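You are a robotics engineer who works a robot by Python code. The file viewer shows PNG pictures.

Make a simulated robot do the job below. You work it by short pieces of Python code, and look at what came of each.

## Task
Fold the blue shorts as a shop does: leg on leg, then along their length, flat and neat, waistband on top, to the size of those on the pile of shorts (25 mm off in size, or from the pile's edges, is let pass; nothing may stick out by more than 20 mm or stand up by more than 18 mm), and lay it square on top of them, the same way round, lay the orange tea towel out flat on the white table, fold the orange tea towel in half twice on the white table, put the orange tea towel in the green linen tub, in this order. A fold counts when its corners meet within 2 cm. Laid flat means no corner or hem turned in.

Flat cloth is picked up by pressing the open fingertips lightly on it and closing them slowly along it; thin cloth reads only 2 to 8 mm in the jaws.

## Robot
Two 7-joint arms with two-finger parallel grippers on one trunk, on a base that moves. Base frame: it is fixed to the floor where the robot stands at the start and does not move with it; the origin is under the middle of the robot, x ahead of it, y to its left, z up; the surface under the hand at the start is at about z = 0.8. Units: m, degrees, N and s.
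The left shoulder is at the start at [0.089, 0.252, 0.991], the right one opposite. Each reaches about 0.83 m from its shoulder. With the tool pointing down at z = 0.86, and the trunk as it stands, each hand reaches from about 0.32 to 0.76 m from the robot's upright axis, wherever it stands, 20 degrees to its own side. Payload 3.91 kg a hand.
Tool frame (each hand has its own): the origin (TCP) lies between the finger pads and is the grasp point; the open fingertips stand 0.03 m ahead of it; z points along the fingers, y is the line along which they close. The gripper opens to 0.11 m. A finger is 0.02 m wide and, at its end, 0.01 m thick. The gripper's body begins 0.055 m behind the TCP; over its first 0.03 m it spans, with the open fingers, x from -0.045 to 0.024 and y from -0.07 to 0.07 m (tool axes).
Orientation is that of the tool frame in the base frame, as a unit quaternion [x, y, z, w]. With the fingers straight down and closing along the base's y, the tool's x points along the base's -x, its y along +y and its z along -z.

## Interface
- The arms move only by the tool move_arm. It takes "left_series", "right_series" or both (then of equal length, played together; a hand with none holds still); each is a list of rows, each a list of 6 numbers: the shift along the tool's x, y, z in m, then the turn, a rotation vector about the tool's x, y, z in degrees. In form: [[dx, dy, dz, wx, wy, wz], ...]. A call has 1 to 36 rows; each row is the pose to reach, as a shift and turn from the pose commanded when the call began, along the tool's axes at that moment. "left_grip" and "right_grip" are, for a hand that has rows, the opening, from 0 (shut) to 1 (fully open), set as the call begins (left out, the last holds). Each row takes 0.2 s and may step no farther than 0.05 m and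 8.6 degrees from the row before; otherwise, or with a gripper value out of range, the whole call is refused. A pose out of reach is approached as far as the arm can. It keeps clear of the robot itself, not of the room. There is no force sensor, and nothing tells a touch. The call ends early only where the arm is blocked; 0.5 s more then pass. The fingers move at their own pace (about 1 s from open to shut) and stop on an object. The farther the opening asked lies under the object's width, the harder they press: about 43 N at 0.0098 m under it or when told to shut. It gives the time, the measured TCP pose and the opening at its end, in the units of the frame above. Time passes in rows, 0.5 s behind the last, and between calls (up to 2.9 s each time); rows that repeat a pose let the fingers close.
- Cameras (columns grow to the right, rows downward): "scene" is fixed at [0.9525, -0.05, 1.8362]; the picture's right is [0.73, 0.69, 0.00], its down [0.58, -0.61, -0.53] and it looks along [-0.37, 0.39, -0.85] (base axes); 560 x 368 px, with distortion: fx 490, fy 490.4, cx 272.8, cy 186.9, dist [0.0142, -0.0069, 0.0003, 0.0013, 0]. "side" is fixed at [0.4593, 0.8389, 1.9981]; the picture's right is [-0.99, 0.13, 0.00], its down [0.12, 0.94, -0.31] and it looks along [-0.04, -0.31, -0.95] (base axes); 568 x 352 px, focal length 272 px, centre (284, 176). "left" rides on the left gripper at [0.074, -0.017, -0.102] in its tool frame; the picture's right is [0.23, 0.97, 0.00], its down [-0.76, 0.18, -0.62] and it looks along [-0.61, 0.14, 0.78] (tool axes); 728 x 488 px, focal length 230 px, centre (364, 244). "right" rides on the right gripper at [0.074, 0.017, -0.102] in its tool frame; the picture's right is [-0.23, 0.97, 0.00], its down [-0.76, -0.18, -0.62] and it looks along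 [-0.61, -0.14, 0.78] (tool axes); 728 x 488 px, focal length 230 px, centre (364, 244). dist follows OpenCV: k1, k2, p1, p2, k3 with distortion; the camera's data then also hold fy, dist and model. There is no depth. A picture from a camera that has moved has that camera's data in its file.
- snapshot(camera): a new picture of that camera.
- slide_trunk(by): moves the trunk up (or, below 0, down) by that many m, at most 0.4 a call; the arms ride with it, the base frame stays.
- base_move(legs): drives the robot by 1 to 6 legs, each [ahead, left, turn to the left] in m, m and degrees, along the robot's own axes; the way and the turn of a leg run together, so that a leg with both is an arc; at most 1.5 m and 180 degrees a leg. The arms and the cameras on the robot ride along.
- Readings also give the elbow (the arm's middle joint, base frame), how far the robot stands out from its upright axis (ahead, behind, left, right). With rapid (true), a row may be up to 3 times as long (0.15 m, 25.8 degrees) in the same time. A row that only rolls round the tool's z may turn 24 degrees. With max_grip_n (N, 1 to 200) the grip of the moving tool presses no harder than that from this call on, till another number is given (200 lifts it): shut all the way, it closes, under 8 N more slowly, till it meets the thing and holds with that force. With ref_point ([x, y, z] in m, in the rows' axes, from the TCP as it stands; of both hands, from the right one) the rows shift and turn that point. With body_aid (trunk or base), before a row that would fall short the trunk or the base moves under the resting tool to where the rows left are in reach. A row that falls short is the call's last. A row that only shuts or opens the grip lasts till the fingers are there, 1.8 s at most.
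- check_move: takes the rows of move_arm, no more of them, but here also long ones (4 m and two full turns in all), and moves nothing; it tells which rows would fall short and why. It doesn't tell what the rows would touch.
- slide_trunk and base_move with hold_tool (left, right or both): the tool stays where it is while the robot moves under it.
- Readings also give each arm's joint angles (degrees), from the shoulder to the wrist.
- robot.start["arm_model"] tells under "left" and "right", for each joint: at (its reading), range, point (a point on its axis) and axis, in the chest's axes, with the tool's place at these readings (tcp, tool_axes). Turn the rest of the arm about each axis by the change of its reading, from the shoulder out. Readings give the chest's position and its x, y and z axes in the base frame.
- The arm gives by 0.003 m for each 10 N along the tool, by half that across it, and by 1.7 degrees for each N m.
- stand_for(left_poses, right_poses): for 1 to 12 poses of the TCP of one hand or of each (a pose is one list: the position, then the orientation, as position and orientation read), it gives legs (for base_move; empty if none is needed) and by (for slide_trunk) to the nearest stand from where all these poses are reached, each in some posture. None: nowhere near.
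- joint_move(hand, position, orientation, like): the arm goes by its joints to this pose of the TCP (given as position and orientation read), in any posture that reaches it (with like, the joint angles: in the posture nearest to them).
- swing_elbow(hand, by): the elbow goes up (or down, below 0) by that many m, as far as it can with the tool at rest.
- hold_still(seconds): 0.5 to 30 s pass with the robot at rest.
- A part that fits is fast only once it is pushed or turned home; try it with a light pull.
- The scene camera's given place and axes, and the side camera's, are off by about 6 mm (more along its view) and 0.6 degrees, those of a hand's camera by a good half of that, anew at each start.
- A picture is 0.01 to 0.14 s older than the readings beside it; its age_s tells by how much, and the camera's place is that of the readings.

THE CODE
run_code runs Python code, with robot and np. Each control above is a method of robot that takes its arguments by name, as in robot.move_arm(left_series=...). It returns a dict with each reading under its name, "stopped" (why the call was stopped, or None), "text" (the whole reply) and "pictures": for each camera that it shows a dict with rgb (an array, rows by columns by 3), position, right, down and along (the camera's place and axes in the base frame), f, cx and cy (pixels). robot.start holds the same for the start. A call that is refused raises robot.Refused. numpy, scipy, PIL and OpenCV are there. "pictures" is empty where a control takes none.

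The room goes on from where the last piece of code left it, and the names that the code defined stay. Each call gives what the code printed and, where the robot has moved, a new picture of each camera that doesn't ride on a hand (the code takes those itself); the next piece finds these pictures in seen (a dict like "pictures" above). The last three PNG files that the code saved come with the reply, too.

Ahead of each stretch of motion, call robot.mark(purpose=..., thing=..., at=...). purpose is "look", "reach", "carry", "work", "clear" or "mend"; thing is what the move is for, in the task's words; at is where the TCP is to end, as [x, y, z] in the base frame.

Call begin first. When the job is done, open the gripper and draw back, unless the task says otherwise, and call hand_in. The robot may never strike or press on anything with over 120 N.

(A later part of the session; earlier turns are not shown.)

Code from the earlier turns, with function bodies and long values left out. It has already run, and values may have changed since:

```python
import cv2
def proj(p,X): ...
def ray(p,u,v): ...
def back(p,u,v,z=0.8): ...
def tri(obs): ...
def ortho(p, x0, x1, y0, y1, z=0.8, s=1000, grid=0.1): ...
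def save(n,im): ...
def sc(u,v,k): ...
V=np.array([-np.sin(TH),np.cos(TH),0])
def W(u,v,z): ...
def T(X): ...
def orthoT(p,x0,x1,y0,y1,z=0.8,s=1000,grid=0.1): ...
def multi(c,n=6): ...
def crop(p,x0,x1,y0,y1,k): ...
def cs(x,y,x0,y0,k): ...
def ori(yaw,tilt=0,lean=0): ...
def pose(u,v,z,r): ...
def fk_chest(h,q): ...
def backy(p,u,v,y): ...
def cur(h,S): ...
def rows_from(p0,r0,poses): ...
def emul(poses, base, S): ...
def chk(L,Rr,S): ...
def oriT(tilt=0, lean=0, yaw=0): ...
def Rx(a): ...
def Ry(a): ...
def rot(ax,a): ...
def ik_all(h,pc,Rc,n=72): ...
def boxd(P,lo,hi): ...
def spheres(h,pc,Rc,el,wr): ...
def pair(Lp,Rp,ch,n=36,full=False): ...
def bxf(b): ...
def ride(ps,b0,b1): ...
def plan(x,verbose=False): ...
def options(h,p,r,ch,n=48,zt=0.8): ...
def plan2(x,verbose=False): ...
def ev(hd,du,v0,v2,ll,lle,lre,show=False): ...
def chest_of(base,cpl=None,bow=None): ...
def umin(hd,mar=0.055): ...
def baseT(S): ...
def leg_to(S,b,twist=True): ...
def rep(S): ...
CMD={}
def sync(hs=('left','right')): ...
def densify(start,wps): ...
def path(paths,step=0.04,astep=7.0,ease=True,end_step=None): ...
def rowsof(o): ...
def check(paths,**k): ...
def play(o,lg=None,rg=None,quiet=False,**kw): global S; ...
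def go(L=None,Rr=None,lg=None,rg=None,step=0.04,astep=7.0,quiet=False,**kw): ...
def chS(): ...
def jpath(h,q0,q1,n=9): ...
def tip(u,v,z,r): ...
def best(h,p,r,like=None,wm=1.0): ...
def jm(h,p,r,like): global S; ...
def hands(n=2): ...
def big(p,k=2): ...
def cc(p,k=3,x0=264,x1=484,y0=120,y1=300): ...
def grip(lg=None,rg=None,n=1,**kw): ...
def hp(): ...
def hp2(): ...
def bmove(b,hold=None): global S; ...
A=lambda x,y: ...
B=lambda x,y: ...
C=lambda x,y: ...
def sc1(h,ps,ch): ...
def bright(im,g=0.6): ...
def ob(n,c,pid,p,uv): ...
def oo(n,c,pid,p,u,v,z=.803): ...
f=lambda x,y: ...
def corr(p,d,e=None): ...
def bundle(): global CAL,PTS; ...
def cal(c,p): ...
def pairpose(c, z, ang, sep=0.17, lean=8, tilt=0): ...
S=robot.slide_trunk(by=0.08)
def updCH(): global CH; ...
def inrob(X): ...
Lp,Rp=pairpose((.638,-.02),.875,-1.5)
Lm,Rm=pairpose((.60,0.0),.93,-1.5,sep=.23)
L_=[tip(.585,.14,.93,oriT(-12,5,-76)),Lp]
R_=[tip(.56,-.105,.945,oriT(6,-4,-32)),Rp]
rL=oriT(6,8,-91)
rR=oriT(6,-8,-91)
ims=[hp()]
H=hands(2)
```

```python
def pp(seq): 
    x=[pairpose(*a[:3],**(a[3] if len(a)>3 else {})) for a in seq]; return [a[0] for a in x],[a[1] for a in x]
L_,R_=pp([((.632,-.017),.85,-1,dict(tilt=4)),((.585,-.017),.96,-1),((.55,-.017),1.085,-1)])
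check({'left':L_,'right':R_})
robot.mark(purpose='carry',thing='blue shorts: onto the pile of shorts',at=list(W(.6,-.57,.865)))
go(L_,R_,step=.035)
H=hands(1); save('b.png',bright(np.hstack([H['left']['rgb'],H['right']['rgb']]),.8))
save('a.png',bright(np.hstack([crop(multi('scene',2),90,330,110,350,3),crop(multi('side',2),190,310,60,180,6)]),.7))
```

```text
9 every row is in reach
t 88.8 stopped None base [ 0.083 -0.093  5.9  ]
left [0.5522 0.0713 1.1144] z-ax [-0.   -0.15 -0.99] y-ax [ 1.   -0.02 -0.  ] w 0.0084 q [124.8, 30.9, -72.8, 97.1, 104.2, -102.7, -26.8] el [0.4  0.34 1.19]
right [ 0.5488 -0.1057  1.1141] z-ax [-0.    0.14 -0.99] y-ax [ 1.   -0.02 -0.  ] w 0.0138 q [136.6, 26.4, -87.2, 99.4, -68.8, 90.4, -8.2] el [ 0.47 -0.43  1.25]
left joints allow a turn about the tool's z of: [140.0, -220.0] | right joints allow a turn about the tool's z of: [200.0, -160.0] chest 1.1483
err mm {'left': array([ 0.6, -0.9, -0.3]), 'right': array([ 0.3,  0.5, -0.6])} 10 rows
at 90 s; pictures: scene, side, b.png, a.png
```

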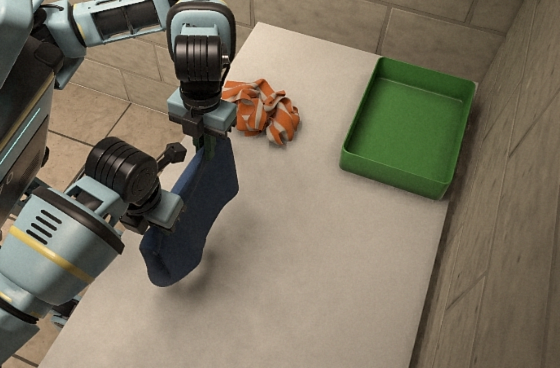

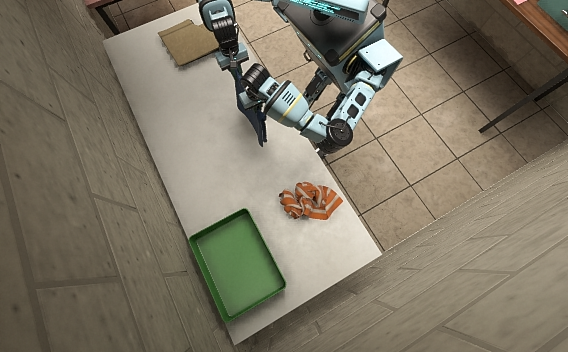

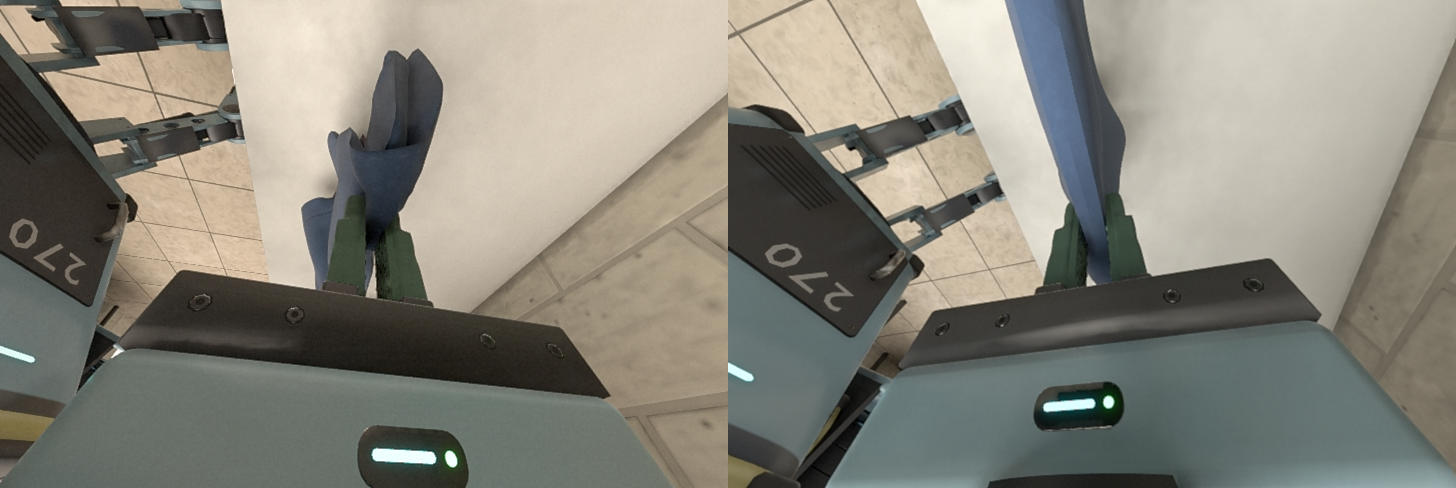

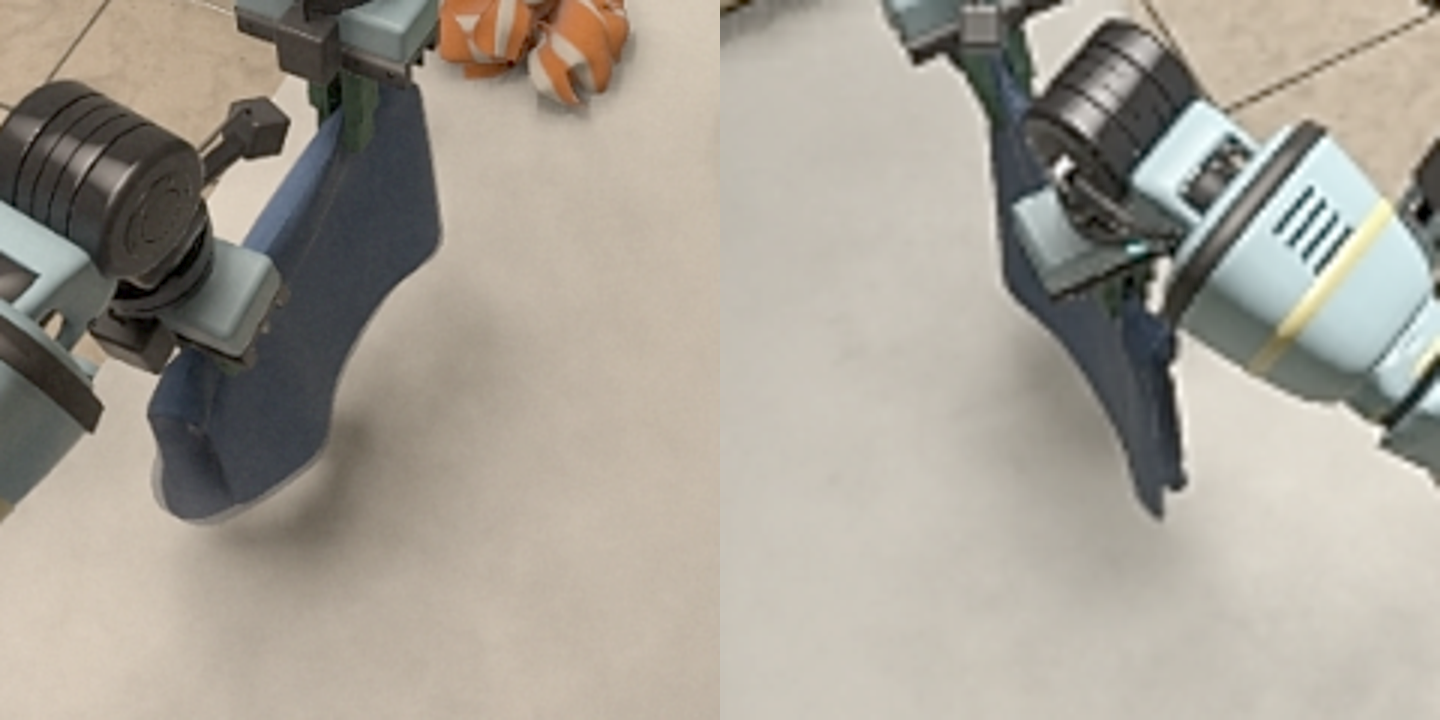

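```python
sc2=cal('scene',multi('scene',4)); sd2=cal('side',multi('side',4)); H=hands(3); hl=cal('left',H['left'])
for n,o in {'hem low':[(sc2,236.7,191.7),(sd2,263.3,146.3),(hl,417,50)],'hem up':[(sd2,267,141.3),(hl,392,51)]}.items():
    X,e=tri(o); print(n,T(X).round(3),e)
save('a.png',bright(np.hstack([crop(H['left'],280,470,30,290,4),crop(H['right'],270,460,30,290,4)]),.7))
save('b.png',bright(crop(sc2,125,255,125,300,7),.55))
```

```text
hem low [0.58  0.127 0.883] [array([ 0.2, -1.2]), array([-1.2,  0.6]), array([-5.7,  0.9])]
hem up [0.556 0.128 0.919] [array([-0.5, -0.1]), array([-1.5, -2.4])]
at 94 s; pictures: a.png, b.png
```

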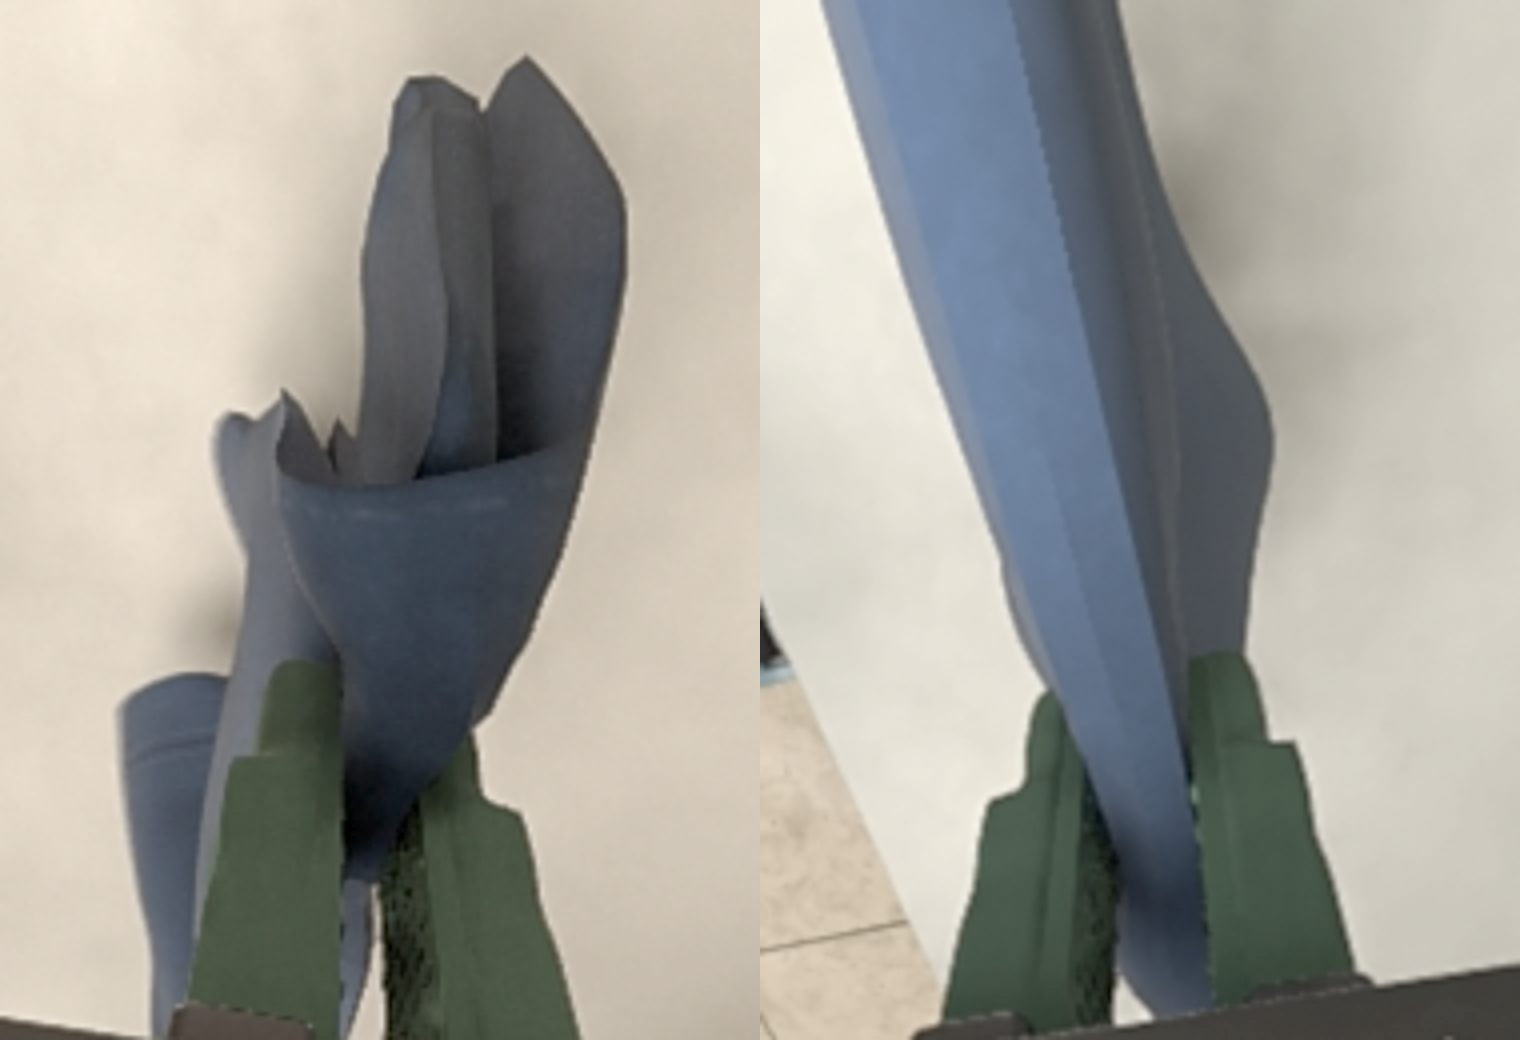

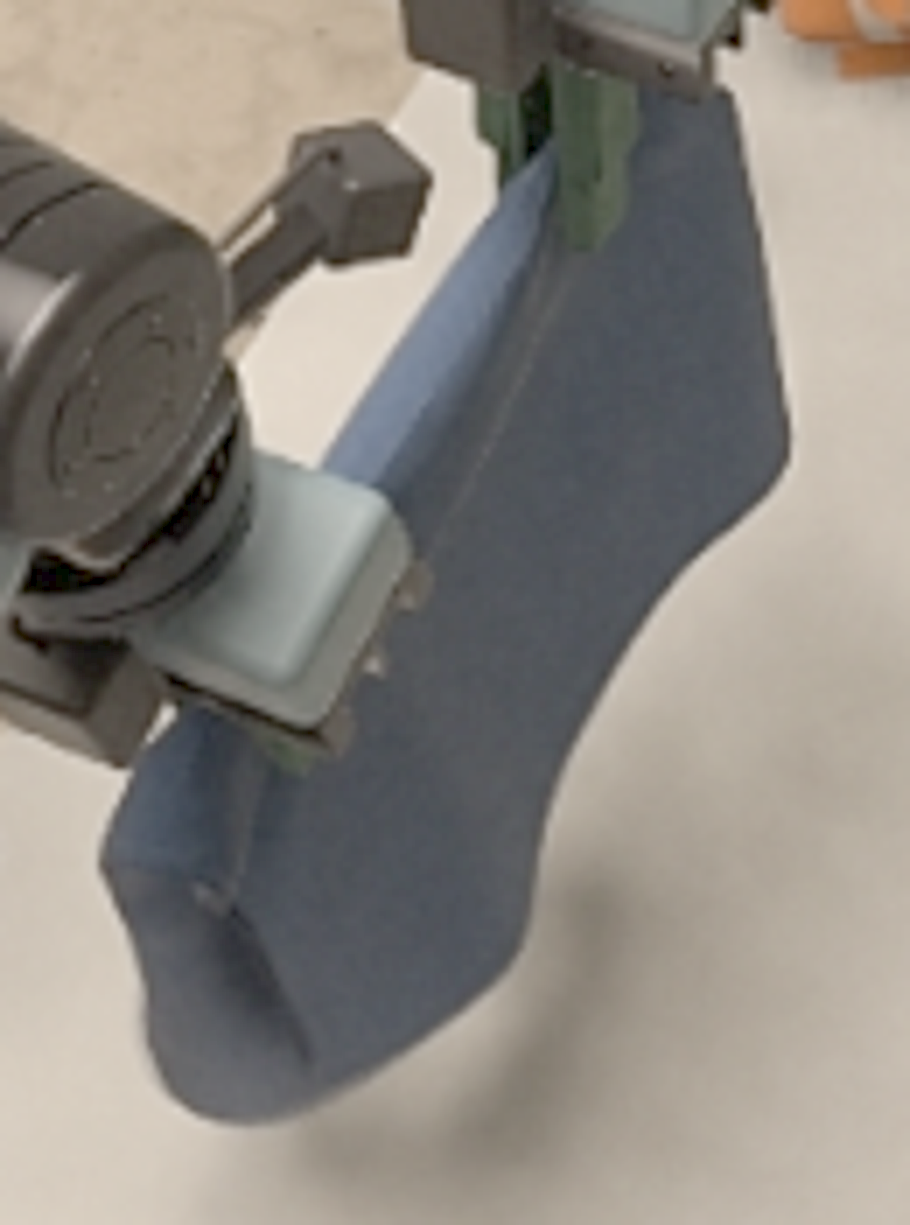

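```python
bmove((.13,-.87,35))
def midT():
    a=T(CMD['left'][0]+CMD['left'][1].apply([0,0,.03]));b=T(CMD['right'][0]+CMD['right'][1].apply([0,0,.03])); d=a-b
    return (a+b)/2,np.degrees(np.arctan2(-d[0],d[1])),np.linalg.norm(d)
m,a0,sep=midT(); print(m,a0,sep)
seq=[((m[0]+(.613-m[0])*t,m[1]+(-.80-m[1])*t),1.085,a0+(92.5-a0)*t,dict(tilt=6*t)) for t in (.25,.5,.75,1)]
L_,R_=pp(seq); L2,R2=pp([((.609,-.70),.97,92.5,dict(tilt=0)),((.604,-.57),.84,92.5,dict(tilt=-10))])
print([round(pair(a,b,chS()),3) for a,b in zip(L_+L2,R_+R2)])
check({'left':L_+L2,'right':R_+R2})
```

```text
t 105.0 stopped stopped in leg 1: the robot was blocked (the scanner: something stands in the base's way); the commanded pose is now the measured one base [ 0.102 -0.807 31.5  ]
left [ 0.4568 -0.4526  1.1137] z-ax [ 0.06 -0.13 -0.99] y-ax [ 0.91  0.41 -0.  ] w 0.0074 q [124.8, 30.6, -72.9, 96.8, 104.1, -103.0, -26.9] el [ 0.2  -0.28  1.19]
right [ 0.5299 -0.6128  1.1127] z-ax [-0.06  0.13 -0.99] y-ax [ 0.91  0.42 -0.  ] w 0.0134 q [136.4, 26.3, -87.3, 99.3, -69.0, 90.3, -8.1] el [ 0.6  -0.93  1.25]
stopped in leg 1: the robot was blocked (the scanner: something stands in the base's way); the commanded pose is now the measured one chest 1.1484
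[ 0.49324621 -0.53272804  1.08349417] 24.502431206717407 0.16772000891346744
[np.float64(0.069), np.float64(0.066), np.float64(0.054), np.float64(0.016), np.float64(0.056), np.float64(0.069)]
21 left hand would fall short: row 10, 11, 12, 13 (row 10: the arm would meet the robot's body; short by 0.017 m and 2.0 degrees; the last pose is in reach with the trunk moved by 0.05 m; with body_aid the robot looks for a place from which the rows are in reach)
at 105 s; pictures: scene, side
```

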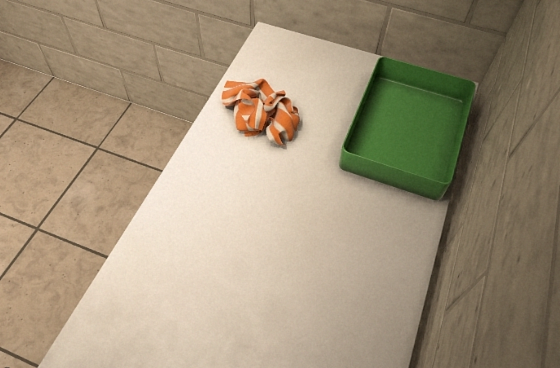

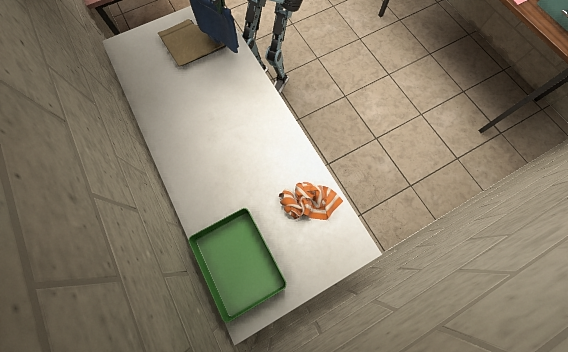

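```python
def lay(v1=-.775,z1=1.06,t1=0,ll=8):
    return pp([((.612,v1),z1,92.5,dict(tilt=t1,lean=ll)),((.609,-.70),.98,92.5,dict(tilt=0,lean=ll)),((.604,-.57),.84,92.5,dict(tilt=-10,lean=ll))])
for t1 in [0,10,20]:
    for ll in [8,4]:
        a,b=lay(t1=t1,ll=ll); print(t1,ll,[round(pair(x,y,chS()),3) for x,y in zip(a,b)])
print(pair(*[x[0] for x in lay(t1=10)],chS(),72,True))
res=[]
for hd in [20,25,31.5,36,42]:
    for u0 in [.04,.07,.1]:
        for v0 in [-.76,-.81,-.85,-.89]:
            if np.hypot(u0-.398,v0+.86)<.3: continue
            a,b=lay(t1=8); s=[round(pair(x,y,chest_of((u0,v0,hd))),3) for x,y in zip(a,b)]; res.append((min(s),hd,u0,v0,s))
res.sort(key=lambda x:-x[0]); [print(x) for x in res[:6]]
for t1 in [0,10]:
    seq=[((m[0]+(.612-m[0])*t,m[1]+(-.775-m[1])*t),1.085-.015*t**2,a0+(92.5-a0)*t,dict(tilt=t1*t)) for t in (.25,.5,.75,1)]
    L_,R_=pp(seq); a,b=lay(); check({'left':L_+a[1:],'right':R_+b[1:]})
```

```text
0 8 [np.float64(0.017), np.float64(0.054), np.float64(0.069)]
0 4 [np.float64(0.012), np.float64(0.048), np.float64(0.048)]
10 8 [np.float64(0.036), np.float64(0.054), np.float64(0.069)]
10 4 [np.float64(0.032), np.float64(0.048), np.float64(0.048)]
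20 8 [np.float64(0.046), np.float64(0.054), np.float64(0.069)]
20 4 [np.float64(0.045), np.float64(0.048), np.float64(0.048)]
(np.float64(0.036356645341032084), array([147., -12., -96.,  81., 119., -70.,  62.]), array([ 145.,   39., -111.,   82.,  116., -103.,   69.]), array([ 0.31, -0.49,  1.3 ]), array([ 0.6 , -1.01,  1.26]))
(np.float64(0.051), 25, 0.1, -0.81, [np.float64(0.051), np.float64(0.069), np.float64(0.058)])
(np.float64(0.046), 20, 0.1, -0.76, [np.float64(0.046), np.float64(0.068), np.float64(0.069)])
(np.float64(0.036), 31.5, 0.1, -0.81, [np.float64(0.036), np.float64(0.057), np.float64(0.069)])
(np.float64(0.034), 25, 0.1, -0.76, [np.float64(0.034), np.float64(0.057), np.float64(0.069)])
(np.float64(0.029), 20, 0.07, -0.76, [np.float64(0.041), np.float64(0.068), np.float64(0.029)])
(np.float64(0.026), 25, 0.07, -0.76, [np.float64(0.026), np.float64(0.051), np.float64(0.069)])
19 left hand would fall short: row 10, 11, 12 (row 10: the arm would meet the robot's body; short by 0.035 m and 6.0 degrees; the last pose is in reach with the trunk moved by 0.05 m; with body_aid the robot looks for a place from which the rows are in reach)
19 left hand would fall short: row 11 (row 11: the arm would meet the robot's body; short by 0.01 m and 4.0 degrees; the last pose is in reach with the trunk moved by 0.05 m; with body_aid the robot looks for a place from which the rows are in reach)
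at 105 s; pictures: scene, side
```

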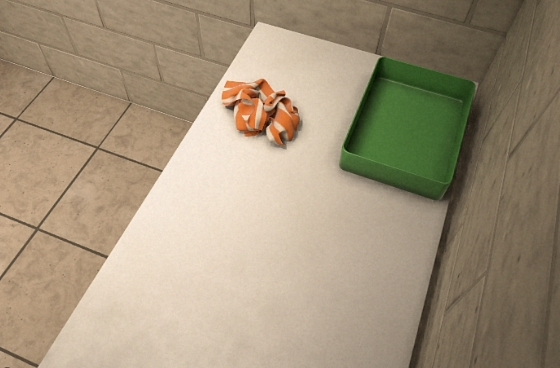

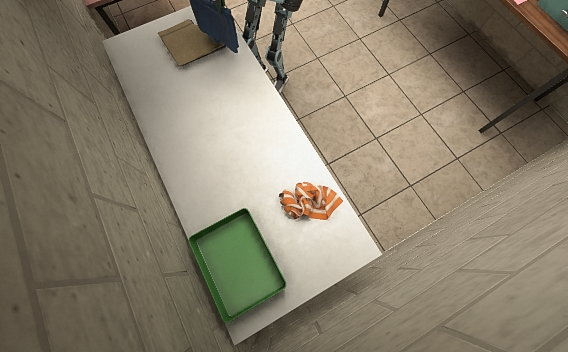

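```python
t1=20
seq=[((m[0]+(.612-m[0])*t,m[1]+(-.775-m[1])*t),1.085-.012*t**2,a0+(92.5-a0)*t,dict(tilt=t1*t)) for t in (.25,.5,.75,1)]
L_,R_=pp(seq); a,b=pp([((.611,-.735),1.02,92.5,dict(tilt=13)),((.608,-.66),.94,92.5,dict(tilt=3)),((.604,-.57),.84,92.5,dict(tilt=-10))])
o=path({'left':L_+a,'right':R_+b}); txt=robot.check_move(**rowsof(o))['text']; print(txt)
if 'every' in txt:
    go(L_,R_,step=.03,astep=6,max_grip_n=25)
    H=hands(2); save('b.png',bright(np.hstack([H['left']['rgb'],H['right']['rgb']]),.8))
    save('a.png',bright(crop(multi('side',3),130,260,0,85,9),.7))
```

```text
every row is in reach
t 108.3 stopped None base [ 0.102 -0.807 31.5  ]
left [ 0.5255 -0.7677  1.1021] z-ax [ 0.17 -0.33 -0.93] y-ax [-0.05  0.94 -0.34] w 0.0071 q [130.4, -7.0, -79.9, 85.0, 103.4, -77.5, 66.9] el [ 0.33 -0.45  1.22]
right [ 0.6984 -0.7613  1.1003] z-ax [-0.14 -0.34 -0.93] y-ax [-0.05  0.94 -0.34] w 0.0118 q [146.8, 31.4, -116.6, 76.1, -62.5, 109.1, -111.6] el [ 0.59 -0.97  1.28]
left joints allow a turn about the tool's z of: [240.0, -110.0] | right joints allow a turn about the tool's z of: [290.0, -60.0] chest 1.1478
err mm {'left': array([3. , 1. , 1.2]), 'right': array([-2.3, -0.4, -0.6])} 13 rows
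at 110 s; pictures: scene, side, b.png, a.png
```

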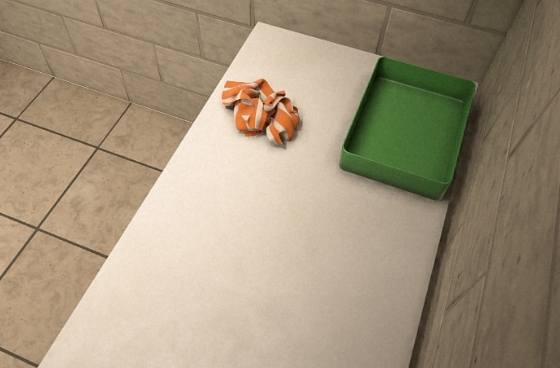

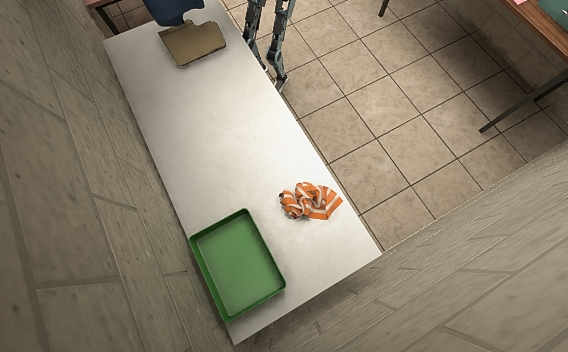

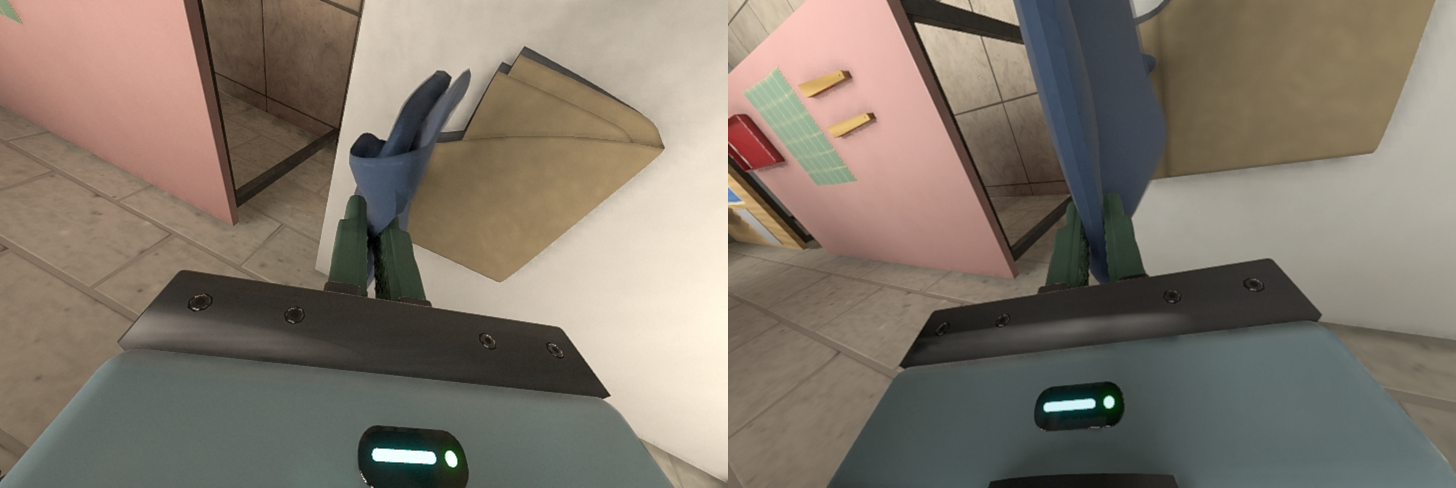

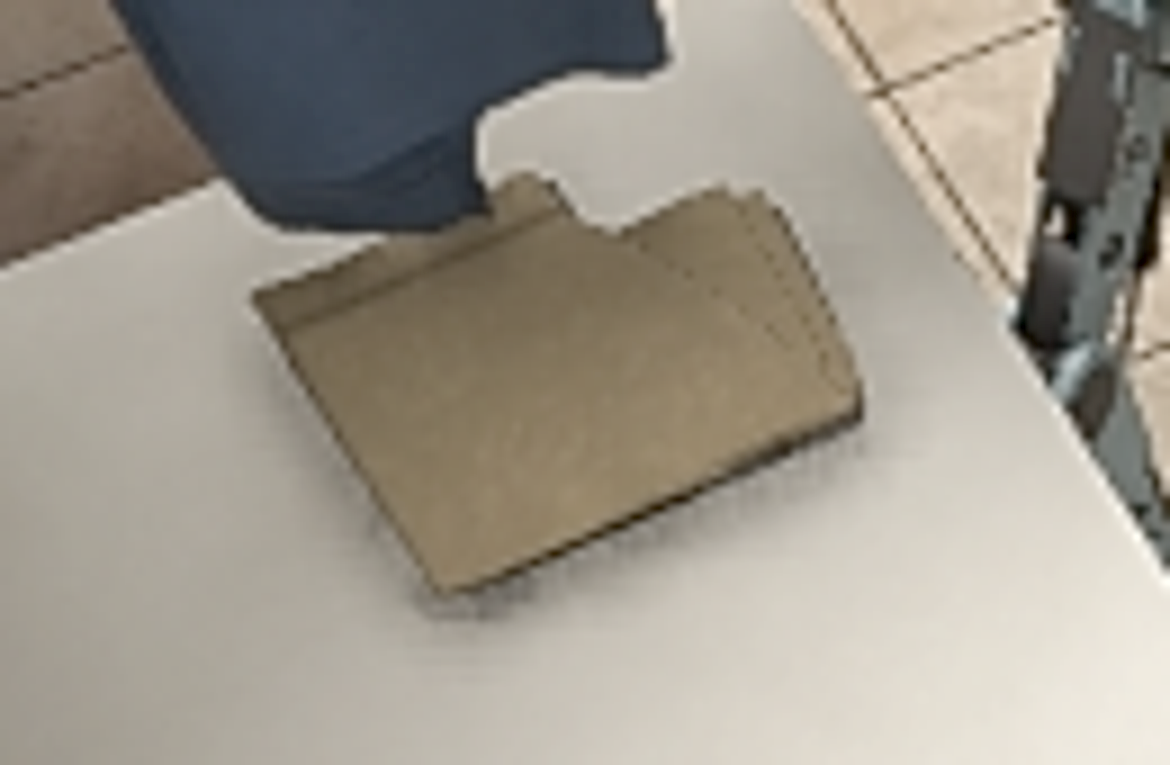

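```python
sd2=cal('side',multi('side',4)); H=hands(3); hl=cal('left',H['left']); hr=cal('right',H['right'])
X,e=tri([(sd2,*cs(668,62,130,0,9)),(hl,468,69)]); print('hem outer',T(X).round(3),e)
for n,uv in {'waist outer':(495,210),'waist mid':(400,232),'waist str':(270,222),'hem in':(310,185),'hem mid':(480,110)}.items():
    o,d=ray(sd2,*cs(*uv,130,0,9)); print(n,[T(o+d*(v-o@V)/(d@V)).round(3) for v in (-.77,-.79)])
save('a.png',bright(np.hstack([orthoT(hl,0.4,0.82,-0.87,-0.48,z=.824,s=1900,grid=.02),orthoT(hr,0.4,0.82,-0.87,-0.48,z=.824,s=1900,grid=.02)]),.8))
save('b.png',bright(np.hstack([crop(H['left'],330,530,30,290,4),crop(H['right'],280,480,0,260,4)]),.7))
```

```text
hem outer [ 0.47  -0.765  0.879] [array([ 0.6, -0. ]), array([-2.3,  3. ])]
waist outer [array([ 0.603, -0.77 ,  0.829]), array([ 0.601, -0.79 ,  0.812])]
waist mid [array([ 0.661, -0.77 ,  0.839]), array([ 0.66 , -0.79 ,  0.822])]
waist str [array([ 0.728, -0.77 ,  0.876]), array([ 0.728, -0.79 ,  0.86 ])]
hem in [array([ 0.697, -0.77 ,  0.888]), array([ 0.697, -0.79 ,  0.872])]
hem mid [array([ 0.589, -0.77 ,  0.892]), array([ 0.586, -0.79 ,  0.876])]
at 112 s; pictures: a.png, b.png
```

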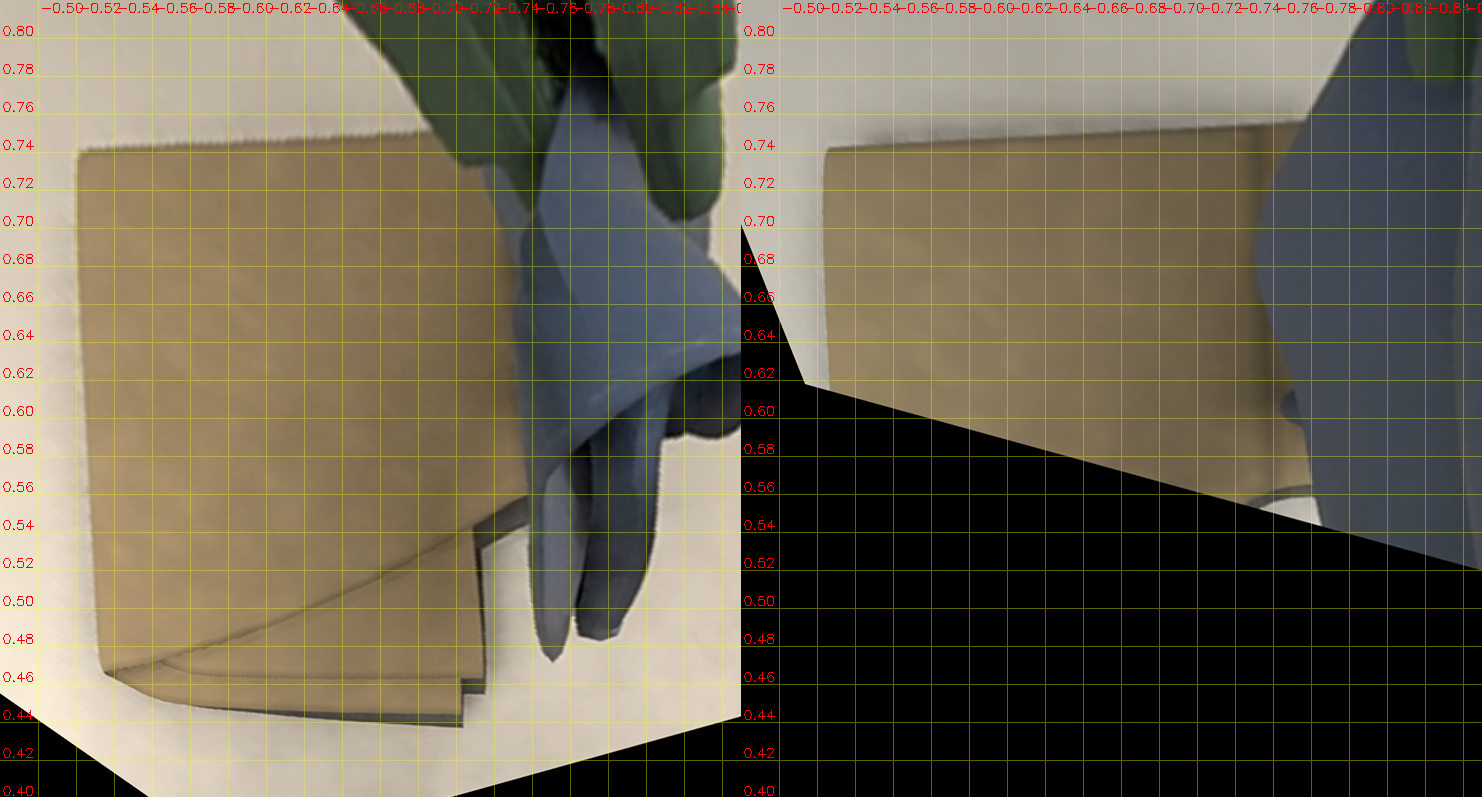

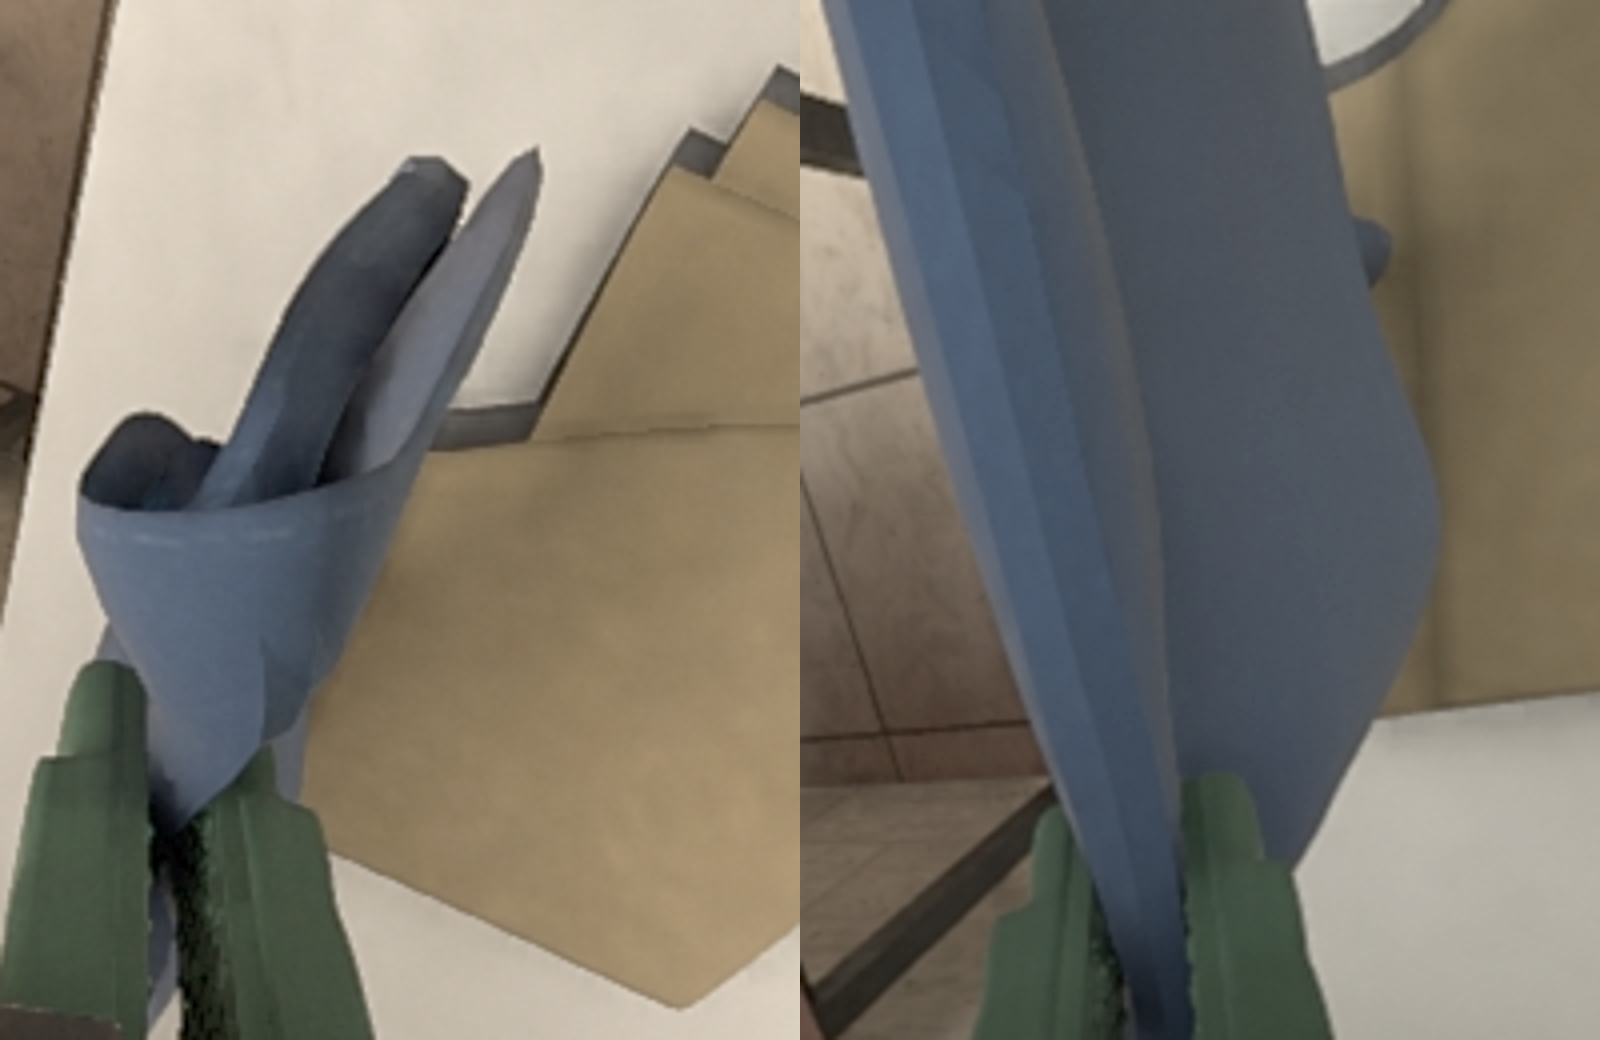

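```python
for v1,z1,t1 in [(-.80,1.08,30),(-.795,1.078,28),(-.805,1.08,35)]:
    a,b=pp([((.612,v1),z1,92.5,dict(tilt=t1,sep=.165)),((.611,-.74),1.02,92.5,dict(tilt=15,sep=.165))])
    o=path({'left':a,'right':b},step=.02,astep=4); print(v1,round(pair(a[0],b[0],chS()),3),robot.check_move(**rowsof(o))['text'])
```

```text
-0.8 0.019 every row is in reach
-0.795 0.025 every row is in reach
-0.805 0.022 every row is in reach
at 112 s; pictures: scene, side
```

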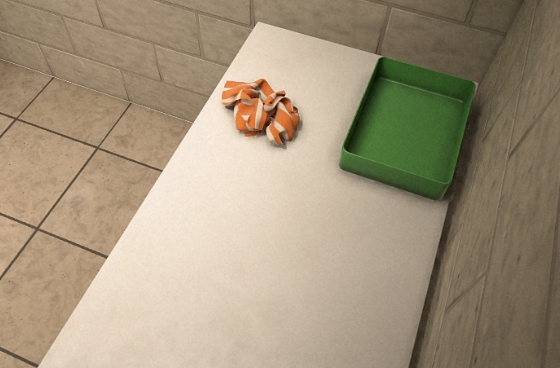

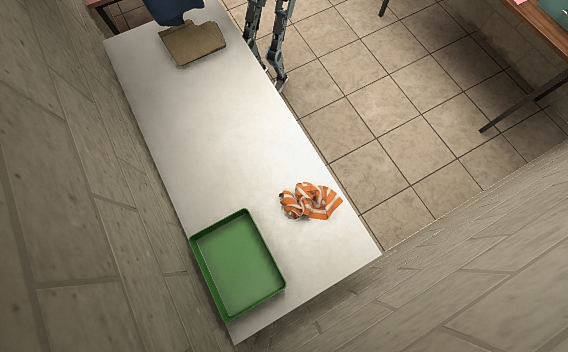

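```python
k=dict(sep=.165)
a,b=pp([((.613,-.80),1.074,92.5,dict(tilt=29,**k)),((.613,-.785),1.047,92.5,dict(tilt=24,**k)),((.611,-.738),1.016,92.5,dict(tilt=15,**k)),((.610,-.695),.968,92.5,dict(tilt=8,**k))])
go(a,b,step=.022,astep=5)
def pileview():
    global H,hl,hr,sd2
    sd2=cal('side',multi('side',3)); H=hands(2); hl=cal('left',H['left']); hr=cal('right',H['right'])
    save('a.png',bright(np.hstack([H['left']['rgb'],H['right']['rgb']]),.8))
    save('b.png',bright(crop(sd2,130,260,0,85,9),.7))
pileview()
```

```text
t 114.5 stopped None base [ 0.102 -0.807 31.5  ]
left [ 0.5242 -0.6949  0.9986] z-ax [ 0.15 -0.14 -0.98] y-ax [-0.05  0.99 -0.15] w 0.0071 q [125.1, -0.8, -91.2, 92.2, 94.7, -77.2, 65.0] el [ 0.32 -0.41  1.19]
right [ 0.6952 -0.6871  0.9974] z-ax [-0.14 -0.15 -0.98] y-ax [-0.05  0.99 -0.14] w 0.0116 q [134.8, 27.9, -113.8, 74.8, -65.0, 91.0, -109.1] el [ 0.61 -0.94  1.23]
left joints allow a turn about the tool's z of: [230.0, -110.0] | right joints allow a turn about the tool's z of: [290.0, -60.0] chest 1.149
err mm {'left': array([ 1. , -0.2,  1.2]), 'right': array([-1.2, -0. , -0. ])} 10 rows
at 115 s; pictures: scene, side, a.png, b.png
```

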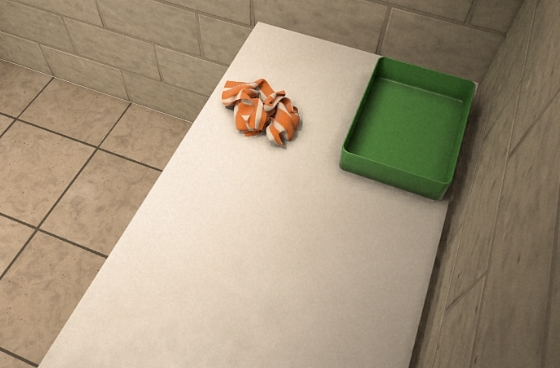

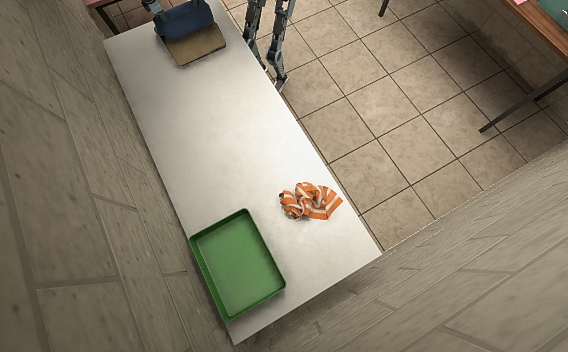

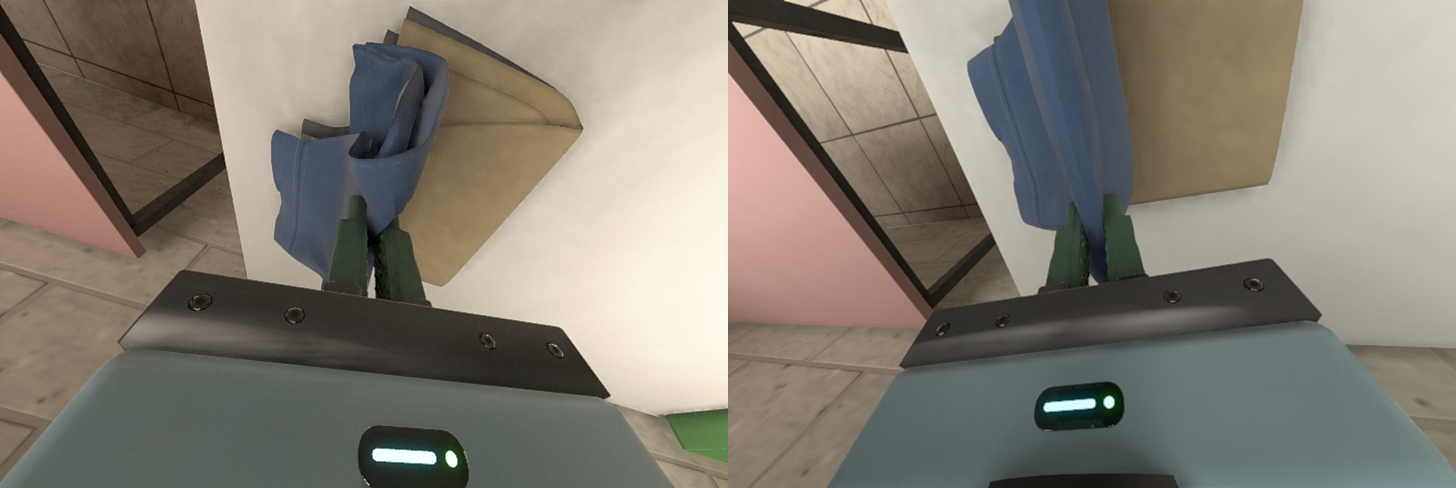

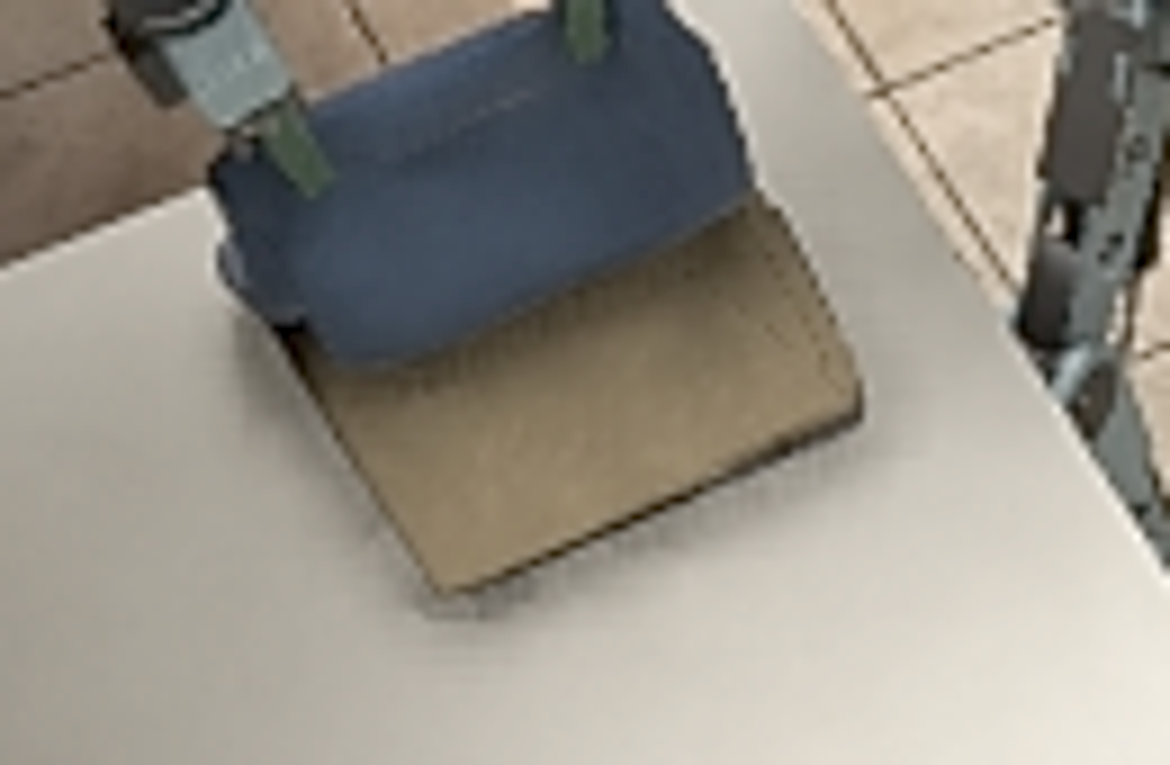

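```python
PILE=np.array([(.742,-.523),(.757,-.79),(.569,-.797),(.56,-.755),(.54,-.732),(.467,-.734),(.467,-.722),(.446,-.721),(.452,-.57),(.468,-.533)])
def ovl(p,z=.83,box=(0.4,0.82,-0.88,-0.46),s=1800):
    im=bright(orthoT(p,*box,z=z,s=s,grid=.02),.75)
    pts=np.array([[(box[3]-v)*s,(box[1]-u)*s] for u,v in PILE]).round().astype(np.int32); cv2.polylines(im,[pts],True,(255,0,0),1); return im
save('a.png',np.hstack([ovl(hl),ovl(hr)]))
```

```text
at 115 s; pictures: a.png
```

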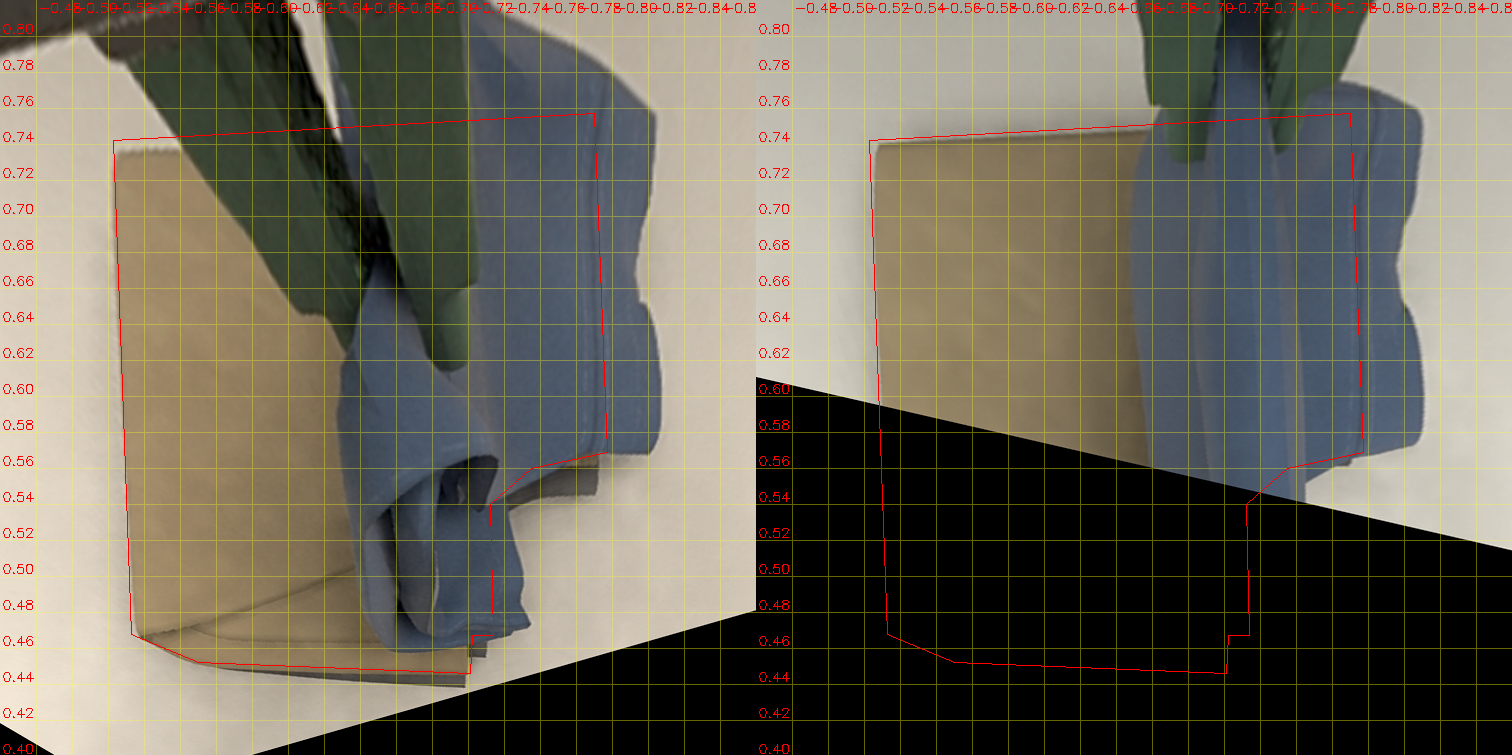

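```python
a,b=pp([((.605,-.635),.915,92.5,dict(tilt=2,**k)),((.601,-.578),.862,92.5,dict(tilt=-5,**k))])
go(a,b,step=.022,astep=5)
pileview(); save('c.png',np.hstack([ovl(hl,.835),ovl(hr,.835)]))
```

```text
t 116.8 stopped None base [ 0.102 -0.807 31.5  ]
left [ 0.5151 -0.5854  0.8928] z-ax [ 0.14  0.09 -0.99] y-ax [-0.05  1.    0.08] w 0.0071 q [120.0, 7.5, -104.4, 96.4, 82.3, -75.6, 61.3] el [ 0.3  -0.37  1.15]
right [ 0.6869 -0.5769  0.8916] z-ax [-0.15  0.07 -0.99] y-ax [-0.05  1.    0.08] w 0.0115 q [119.4, 16.0, -109.4, 59.6, -68.0, 74.2, -112.4] el [ 0.6  -0.87  1.15]
left joints allow a turn about the tool's z of: [230.0, -110.0] | right joints allow a turn about the tool's z of: [290.0, -60.0] chest 1.1504
err mm {'left': array([ 0.6, -1. ,  1.2]), 'right': array([-0.8, -0.1,  0. ])} 8 rows
at 117 s; pictures: scene, side, a.png, b.png, c.png
```

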